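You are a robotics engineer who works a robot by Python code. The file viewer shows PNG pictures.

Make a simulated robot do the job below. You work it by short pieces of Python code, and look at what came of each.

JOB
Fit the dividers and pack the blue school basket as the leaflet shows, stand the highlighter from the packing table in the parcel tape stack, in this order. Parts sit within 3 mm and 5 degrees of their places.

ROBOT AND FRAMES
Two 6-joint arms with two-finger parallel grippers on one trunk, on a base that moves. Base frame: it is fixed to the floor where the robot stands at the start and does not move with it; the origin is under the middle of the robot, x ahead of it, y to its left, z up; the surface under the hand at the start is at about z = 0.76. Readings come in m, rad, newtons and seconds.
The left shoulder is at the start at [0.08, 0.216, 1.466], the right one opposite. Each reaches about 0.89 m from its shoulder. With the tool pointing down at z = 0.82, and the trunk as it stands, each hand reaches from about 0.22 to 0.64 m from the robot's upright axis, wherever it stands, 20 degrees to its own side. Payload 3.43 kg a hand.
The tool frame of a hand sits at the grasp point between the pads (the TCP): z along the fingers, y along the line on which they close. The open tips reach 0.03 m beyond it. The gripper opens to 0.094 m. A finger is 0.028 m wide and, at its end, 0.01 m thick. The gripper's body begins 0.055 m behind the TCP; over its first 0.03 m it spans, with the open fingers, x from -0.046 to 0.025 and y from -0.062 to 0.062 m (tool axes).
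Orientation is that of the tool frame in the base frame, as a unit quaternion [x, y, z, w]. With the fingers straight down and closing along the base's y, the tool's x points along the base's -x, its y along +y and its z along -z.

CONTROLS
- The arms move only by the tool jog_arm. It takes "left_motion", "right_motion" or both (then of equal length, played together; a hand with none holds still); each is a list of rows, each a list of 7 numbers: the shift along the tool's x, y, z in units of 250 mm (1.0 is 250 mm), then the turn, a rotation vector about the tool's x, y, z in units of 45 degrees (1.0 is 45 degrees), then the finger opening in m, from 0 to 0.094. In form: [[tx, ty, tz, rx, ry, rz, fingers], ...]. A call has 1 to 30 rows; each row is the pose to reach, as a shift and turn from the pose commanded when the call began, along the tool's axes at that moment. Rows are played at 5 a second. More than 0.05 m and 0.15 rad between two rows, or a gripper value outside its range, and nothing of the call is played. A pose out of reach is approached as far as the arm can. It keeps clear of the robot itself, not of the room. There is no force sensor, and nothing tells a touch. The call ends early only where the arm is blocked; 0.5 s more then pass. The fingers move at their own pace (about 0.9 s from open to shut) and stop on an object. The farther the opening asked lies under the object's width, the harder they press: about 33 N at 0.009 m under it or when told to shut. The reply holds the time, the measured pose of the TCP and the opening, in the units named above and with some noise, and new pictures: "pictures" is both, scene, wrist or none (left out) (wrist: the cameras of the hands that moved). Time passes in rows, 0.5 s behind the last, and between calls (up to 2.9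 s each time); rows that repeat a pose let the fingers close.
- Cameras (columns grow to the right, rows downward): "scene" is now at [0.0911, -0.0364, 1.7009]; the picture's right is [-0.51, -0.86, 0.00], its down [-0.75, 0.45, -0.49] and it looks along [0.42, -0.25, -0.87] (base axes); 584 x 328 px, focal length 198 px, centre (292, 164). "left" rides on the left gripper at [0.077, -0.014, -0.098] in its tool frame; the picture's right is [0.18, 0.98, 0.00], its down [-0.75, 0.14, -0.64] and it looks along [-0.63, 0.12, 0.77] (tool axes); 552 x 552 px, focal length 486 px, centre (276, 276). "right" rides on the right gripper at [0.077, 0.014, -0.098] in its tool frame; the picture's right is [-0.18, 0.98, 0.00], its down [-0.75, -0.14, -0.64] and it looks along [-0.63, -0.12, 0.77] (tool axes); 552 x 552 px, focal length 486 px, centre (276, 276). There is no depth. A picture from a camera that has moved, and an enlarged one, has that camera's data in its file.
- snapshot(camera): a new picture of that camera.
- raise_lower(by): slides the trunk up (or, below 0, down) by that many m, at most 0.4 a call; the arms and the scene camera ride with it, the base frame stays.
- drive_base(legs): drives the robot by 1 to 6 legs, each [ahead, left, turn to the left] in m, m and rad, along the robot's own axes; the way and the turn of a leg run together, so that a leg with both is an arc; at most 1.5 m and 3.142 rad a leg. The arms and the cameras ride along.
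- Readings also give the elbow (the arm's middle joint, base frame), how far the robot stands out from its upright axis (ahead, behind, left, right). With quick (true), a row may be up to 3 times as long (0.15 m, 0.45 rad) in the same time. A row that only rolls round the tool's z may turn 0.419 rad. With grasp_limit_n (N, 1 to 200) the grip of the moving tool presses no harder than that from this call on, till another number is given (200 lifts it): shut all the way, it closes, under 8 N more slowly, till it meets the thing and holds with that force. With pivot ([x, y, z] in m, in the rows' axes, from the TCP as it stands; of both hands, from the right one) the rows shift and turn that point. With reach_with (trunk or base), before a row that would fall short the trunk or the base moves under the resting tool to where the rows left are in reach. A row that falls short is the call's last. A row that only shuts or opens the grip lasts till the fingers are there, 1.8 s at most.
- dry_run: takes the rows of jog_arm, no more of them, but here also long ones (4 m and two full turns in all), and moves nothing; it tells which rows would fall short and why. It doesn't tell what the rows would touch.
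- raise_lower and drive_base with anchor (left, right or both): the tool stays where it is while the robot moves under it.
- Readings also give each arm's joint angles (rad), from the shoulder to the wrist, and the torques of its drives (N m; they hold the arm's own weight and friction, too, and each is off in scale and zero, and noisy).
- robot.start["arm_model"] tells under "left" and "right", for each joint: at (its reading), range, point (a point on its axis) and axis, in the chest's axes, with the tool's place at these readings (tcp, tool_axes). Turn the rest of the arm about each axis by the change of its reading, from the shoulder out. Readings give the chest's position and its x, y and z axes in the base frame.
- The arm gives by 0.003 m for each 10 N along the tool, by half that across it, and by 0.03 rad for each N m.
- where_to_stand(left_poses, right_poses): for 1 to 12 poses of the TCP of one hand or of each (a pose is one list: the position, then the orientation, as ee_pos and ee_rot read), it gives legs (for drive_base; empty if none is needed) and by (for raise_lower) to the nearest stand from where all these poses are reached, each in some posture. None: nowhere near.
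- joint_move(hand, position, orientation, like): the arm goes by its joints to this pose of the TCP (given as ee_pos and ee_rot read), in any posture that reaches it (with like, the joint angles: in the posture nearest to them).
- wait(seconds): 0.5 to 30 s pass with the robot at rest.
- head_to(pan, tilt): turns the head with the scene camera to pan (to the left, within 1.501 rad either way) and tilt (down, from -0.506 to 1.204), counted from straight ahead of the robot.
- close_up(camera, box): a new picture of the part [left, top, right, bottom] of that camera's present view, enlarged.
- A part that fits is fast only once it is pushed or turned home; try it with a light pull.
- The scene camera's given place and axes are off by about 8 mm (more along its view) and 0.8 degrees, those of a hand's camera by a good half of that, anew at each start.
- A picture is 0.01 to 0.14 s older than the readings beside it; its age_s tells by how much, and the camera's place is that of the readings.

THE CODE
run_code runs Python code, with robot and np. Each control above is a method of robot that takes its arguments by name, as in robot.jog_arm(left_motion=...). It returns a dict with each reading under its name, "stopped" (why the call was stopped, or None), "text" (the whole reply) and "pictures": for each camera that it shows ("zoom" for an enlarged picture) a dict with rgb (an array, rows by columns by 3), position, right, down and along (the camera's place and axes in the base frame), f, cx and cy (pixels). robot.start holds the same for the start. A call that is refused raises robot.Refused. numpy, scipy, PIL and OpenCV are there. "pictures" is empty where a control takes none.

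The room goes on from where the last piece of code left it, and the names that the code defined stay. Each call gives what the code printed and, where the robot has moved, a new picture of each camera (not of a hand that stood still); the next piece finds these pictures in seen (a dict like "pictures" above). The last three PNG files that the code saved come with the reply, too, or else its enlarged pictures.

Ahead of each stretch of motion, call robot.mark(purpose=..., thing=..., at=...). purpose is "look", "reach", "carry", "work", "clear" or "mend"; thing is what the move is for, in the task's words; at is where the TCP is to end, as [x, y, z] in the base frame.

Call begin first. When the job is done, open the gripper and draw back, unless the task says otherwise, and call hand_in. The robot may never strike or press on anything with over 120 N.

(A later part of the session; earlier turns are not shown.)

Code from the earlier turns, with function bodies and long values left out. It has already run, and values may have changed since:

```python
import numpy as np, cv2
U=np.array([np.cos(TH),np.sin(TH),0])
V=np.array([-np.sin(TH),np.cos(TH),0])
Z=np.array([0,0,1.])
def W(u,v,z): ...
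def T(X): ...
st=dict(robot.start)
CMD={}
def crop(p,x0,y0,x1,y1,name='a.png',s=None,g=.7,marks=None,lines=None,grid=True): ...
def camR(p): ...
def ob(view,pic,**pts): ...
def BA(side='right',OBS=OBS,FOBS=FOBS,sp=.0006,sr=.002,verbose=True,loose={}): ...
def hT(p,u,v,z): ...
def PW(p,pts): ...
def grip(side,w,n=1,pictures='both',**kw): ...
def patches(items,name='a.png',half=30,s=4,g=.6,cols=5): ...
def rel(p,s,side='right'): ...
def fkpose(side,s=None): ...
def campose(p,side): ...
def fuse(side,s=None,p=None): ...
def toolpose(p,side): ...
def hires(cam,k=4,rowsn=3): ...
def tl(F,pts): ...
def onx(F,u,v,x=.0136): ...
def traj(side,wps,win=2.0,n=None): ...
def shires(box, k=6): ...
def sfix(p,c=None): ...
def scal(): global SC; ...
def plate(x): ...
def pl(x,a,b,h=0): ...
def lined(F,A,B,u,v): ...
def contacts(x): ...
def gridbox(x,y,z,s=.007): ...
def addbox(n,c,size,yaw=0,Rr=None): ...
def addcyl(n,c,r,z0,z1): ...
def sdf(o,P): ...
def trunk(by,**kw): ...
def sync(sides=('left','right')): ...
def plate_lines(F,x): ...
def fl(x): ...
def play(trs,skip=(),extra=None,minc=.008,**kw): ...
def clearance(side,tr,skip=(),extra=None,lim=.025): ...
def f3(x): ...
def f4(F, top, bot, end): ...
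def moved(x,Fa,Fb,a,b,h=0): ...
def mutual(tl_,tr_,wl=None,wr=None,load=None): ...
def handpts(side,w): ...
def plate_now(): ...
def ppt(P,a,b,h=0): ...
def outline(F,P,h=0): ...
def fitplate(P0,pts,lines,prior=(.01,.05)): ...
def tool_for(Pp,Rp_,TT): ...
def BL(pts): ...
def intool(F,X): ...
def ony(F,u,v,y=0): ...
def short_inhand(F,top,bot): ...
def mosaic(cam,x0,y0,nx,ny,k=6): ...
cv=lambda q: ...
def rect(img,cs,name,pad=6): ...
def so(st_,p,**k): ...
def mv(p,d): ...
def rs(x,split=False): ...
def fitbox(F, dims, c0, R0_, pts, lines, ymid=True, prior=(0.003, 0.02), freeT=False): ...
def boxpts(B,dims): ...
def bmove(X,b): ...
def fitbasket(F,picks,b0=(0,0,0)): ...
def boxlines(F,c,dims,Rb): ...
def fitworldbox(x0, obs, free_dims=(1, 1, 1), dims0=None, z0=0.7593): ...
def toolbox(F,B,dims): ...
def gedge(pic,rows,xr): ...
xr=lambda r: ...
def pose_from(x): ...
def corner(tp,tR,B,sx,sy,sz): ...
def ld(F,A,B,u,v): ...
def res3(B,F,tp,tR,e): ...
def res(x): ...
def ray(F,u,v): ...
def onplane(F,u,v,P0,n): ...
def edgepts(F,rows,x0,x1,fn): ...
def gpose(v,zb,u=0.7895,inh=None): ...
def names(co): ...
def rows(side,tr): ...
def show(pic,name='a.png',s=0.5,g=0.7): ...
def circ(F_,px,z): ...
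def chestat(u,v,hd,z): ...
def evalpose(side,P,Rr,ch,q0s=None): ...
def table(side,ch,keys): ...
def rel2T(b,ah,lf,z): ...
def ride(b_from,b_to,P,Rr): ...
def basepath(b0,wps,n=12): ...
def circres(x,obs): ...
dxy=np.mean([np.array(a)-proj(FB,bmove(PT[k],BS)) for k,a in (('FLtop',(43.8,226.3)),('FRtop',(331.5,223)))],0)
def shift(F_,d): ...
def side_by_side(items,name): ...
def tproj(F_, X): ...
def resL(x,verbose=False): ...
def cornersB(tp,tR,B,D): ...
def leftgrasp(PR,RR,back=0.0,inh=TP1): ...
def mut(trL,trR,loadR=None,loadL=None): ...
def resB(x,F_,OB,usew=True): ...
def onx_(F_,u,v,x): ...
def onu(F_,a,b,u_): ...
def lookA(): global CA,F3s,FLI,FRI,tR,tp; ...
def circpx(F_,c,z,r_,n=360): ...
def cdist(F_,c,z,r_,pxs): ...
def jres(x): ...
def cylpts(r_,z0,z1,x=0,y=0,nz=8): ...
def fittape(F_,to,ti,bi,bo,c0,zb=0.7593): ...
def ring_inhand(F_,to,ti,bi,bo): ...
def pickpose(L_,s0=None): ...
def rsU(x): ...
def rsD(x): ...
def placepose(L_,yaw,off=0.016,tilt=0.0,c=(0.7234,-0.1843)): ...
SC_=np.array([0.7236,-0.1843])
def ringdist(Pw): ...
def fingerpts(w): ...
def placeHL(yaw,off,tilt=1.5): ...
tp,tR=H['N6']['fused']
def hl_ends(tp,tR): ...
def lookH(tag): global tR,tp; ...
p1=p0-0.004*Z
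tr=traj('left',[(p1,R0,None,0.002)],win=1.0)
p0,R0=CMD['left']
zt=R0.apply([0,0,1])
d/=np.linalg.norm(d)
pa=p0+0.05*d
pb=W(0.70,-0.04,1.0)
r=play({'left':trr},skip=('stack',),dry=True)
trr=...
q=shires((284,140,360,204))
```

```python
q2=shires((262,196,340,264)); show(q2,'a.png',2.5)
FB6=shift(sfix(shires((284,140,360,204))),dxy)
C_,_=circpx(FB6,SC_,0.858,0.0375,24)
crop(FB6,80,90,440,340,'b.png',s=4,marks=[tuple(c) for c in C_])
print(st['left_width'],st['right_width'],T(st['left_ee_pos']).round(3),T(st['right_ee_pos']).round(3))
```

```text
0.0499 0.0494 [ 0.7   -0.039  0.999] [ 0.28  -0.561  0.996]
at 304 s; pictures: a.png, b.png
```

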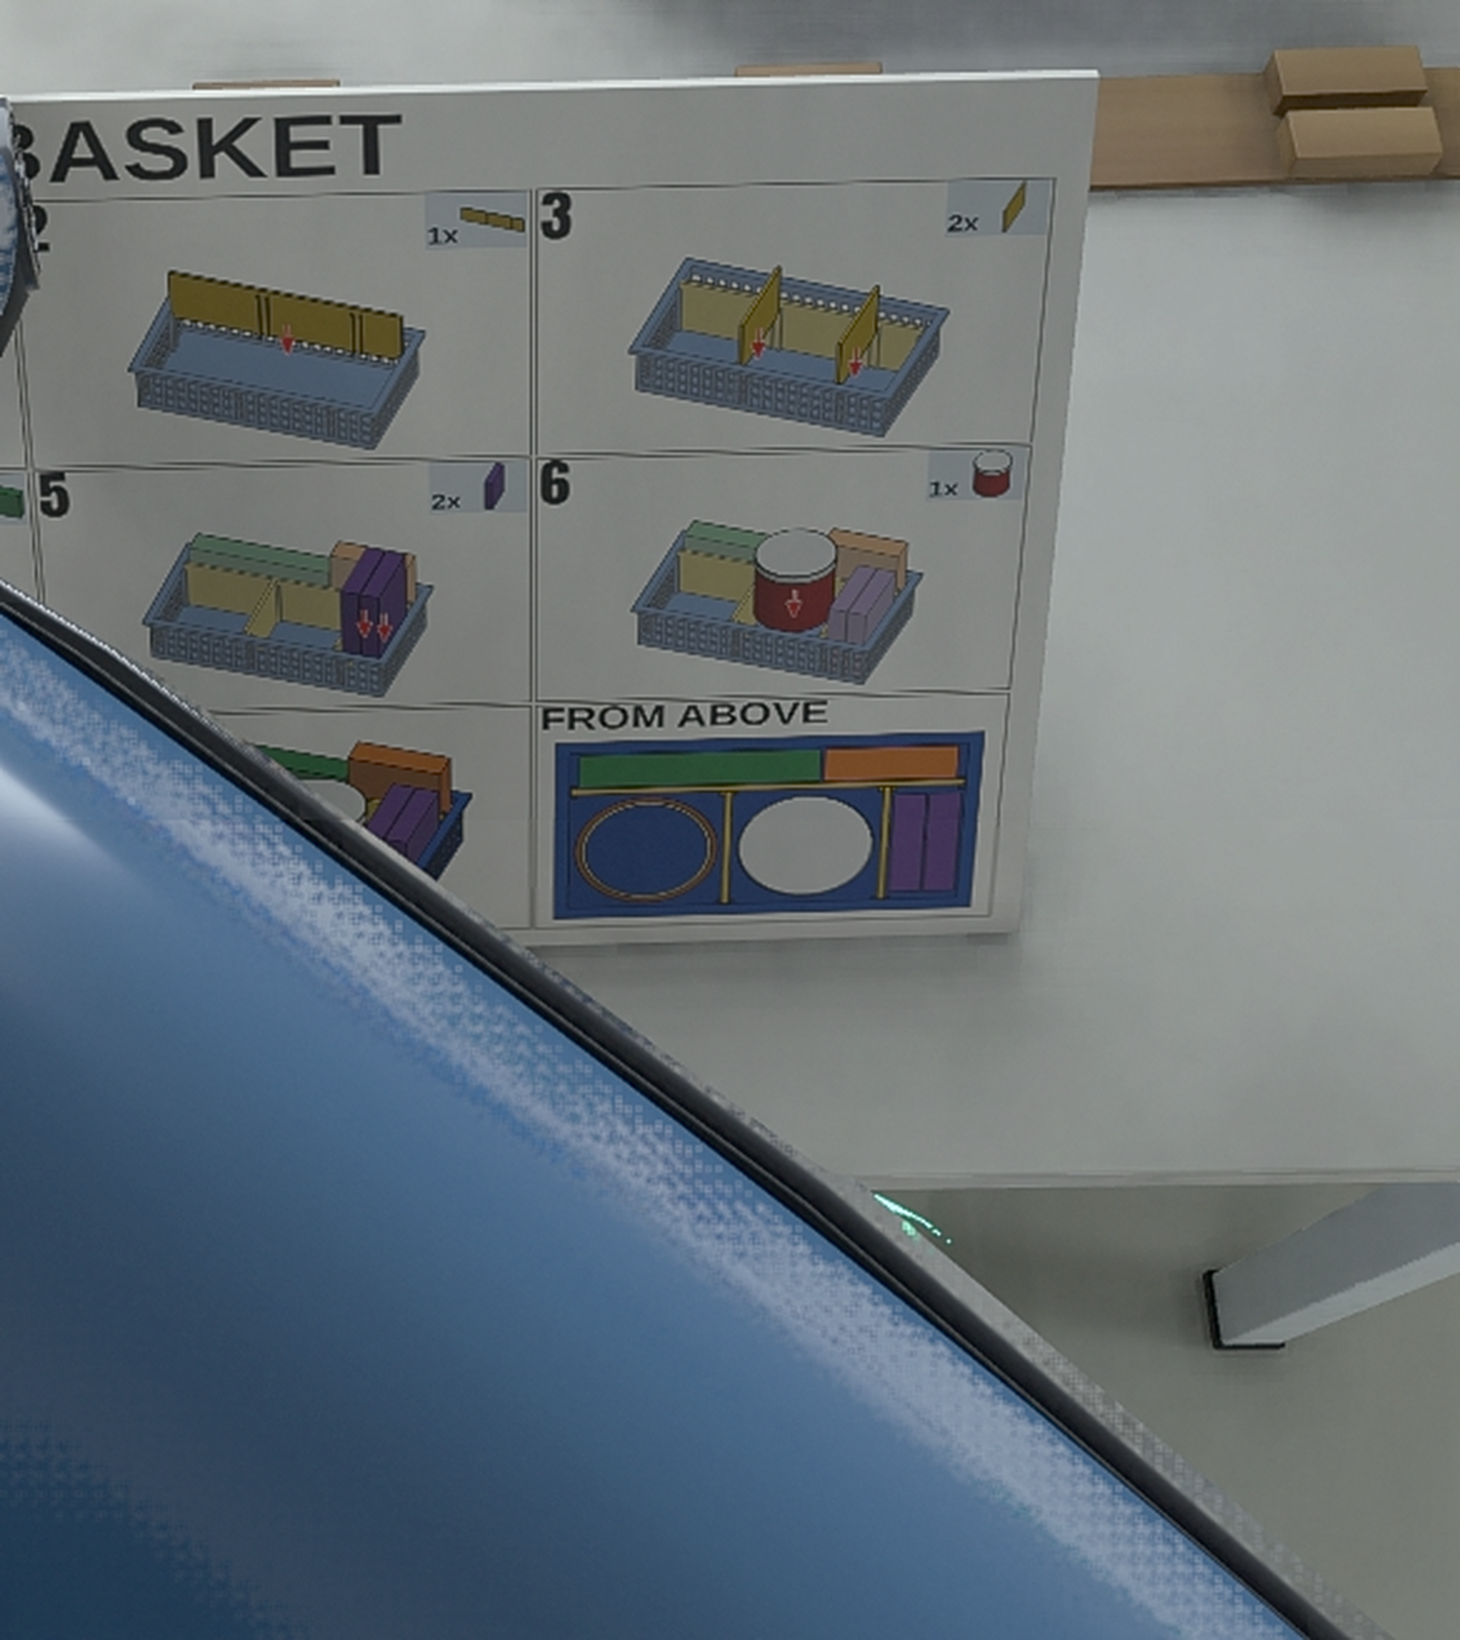

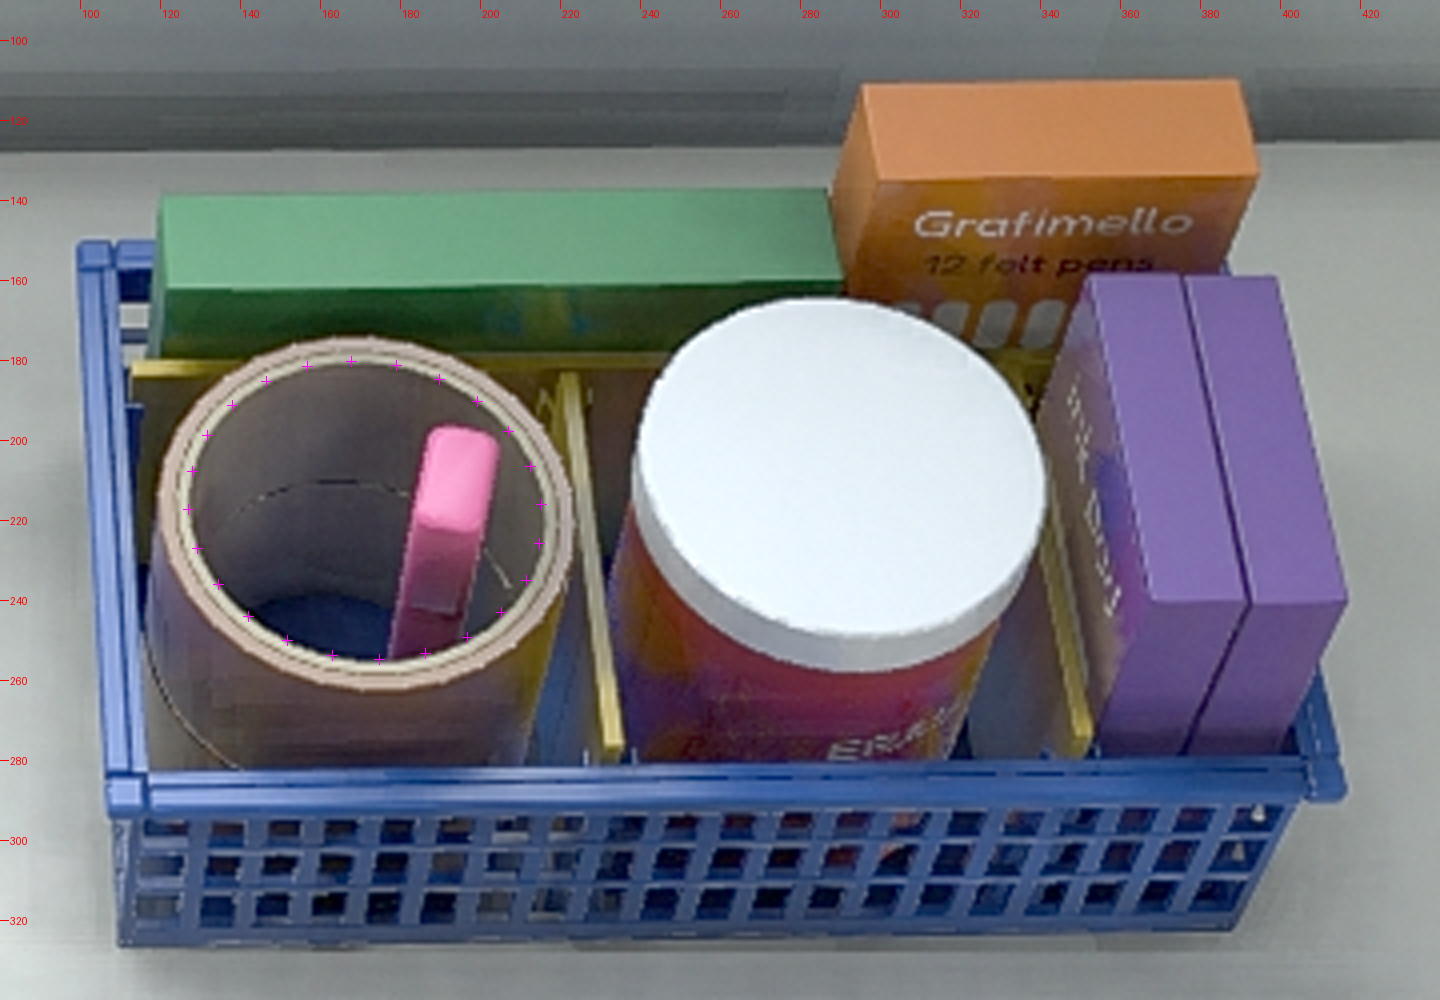

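Request:
hand_in()

```text
Handed in.
```

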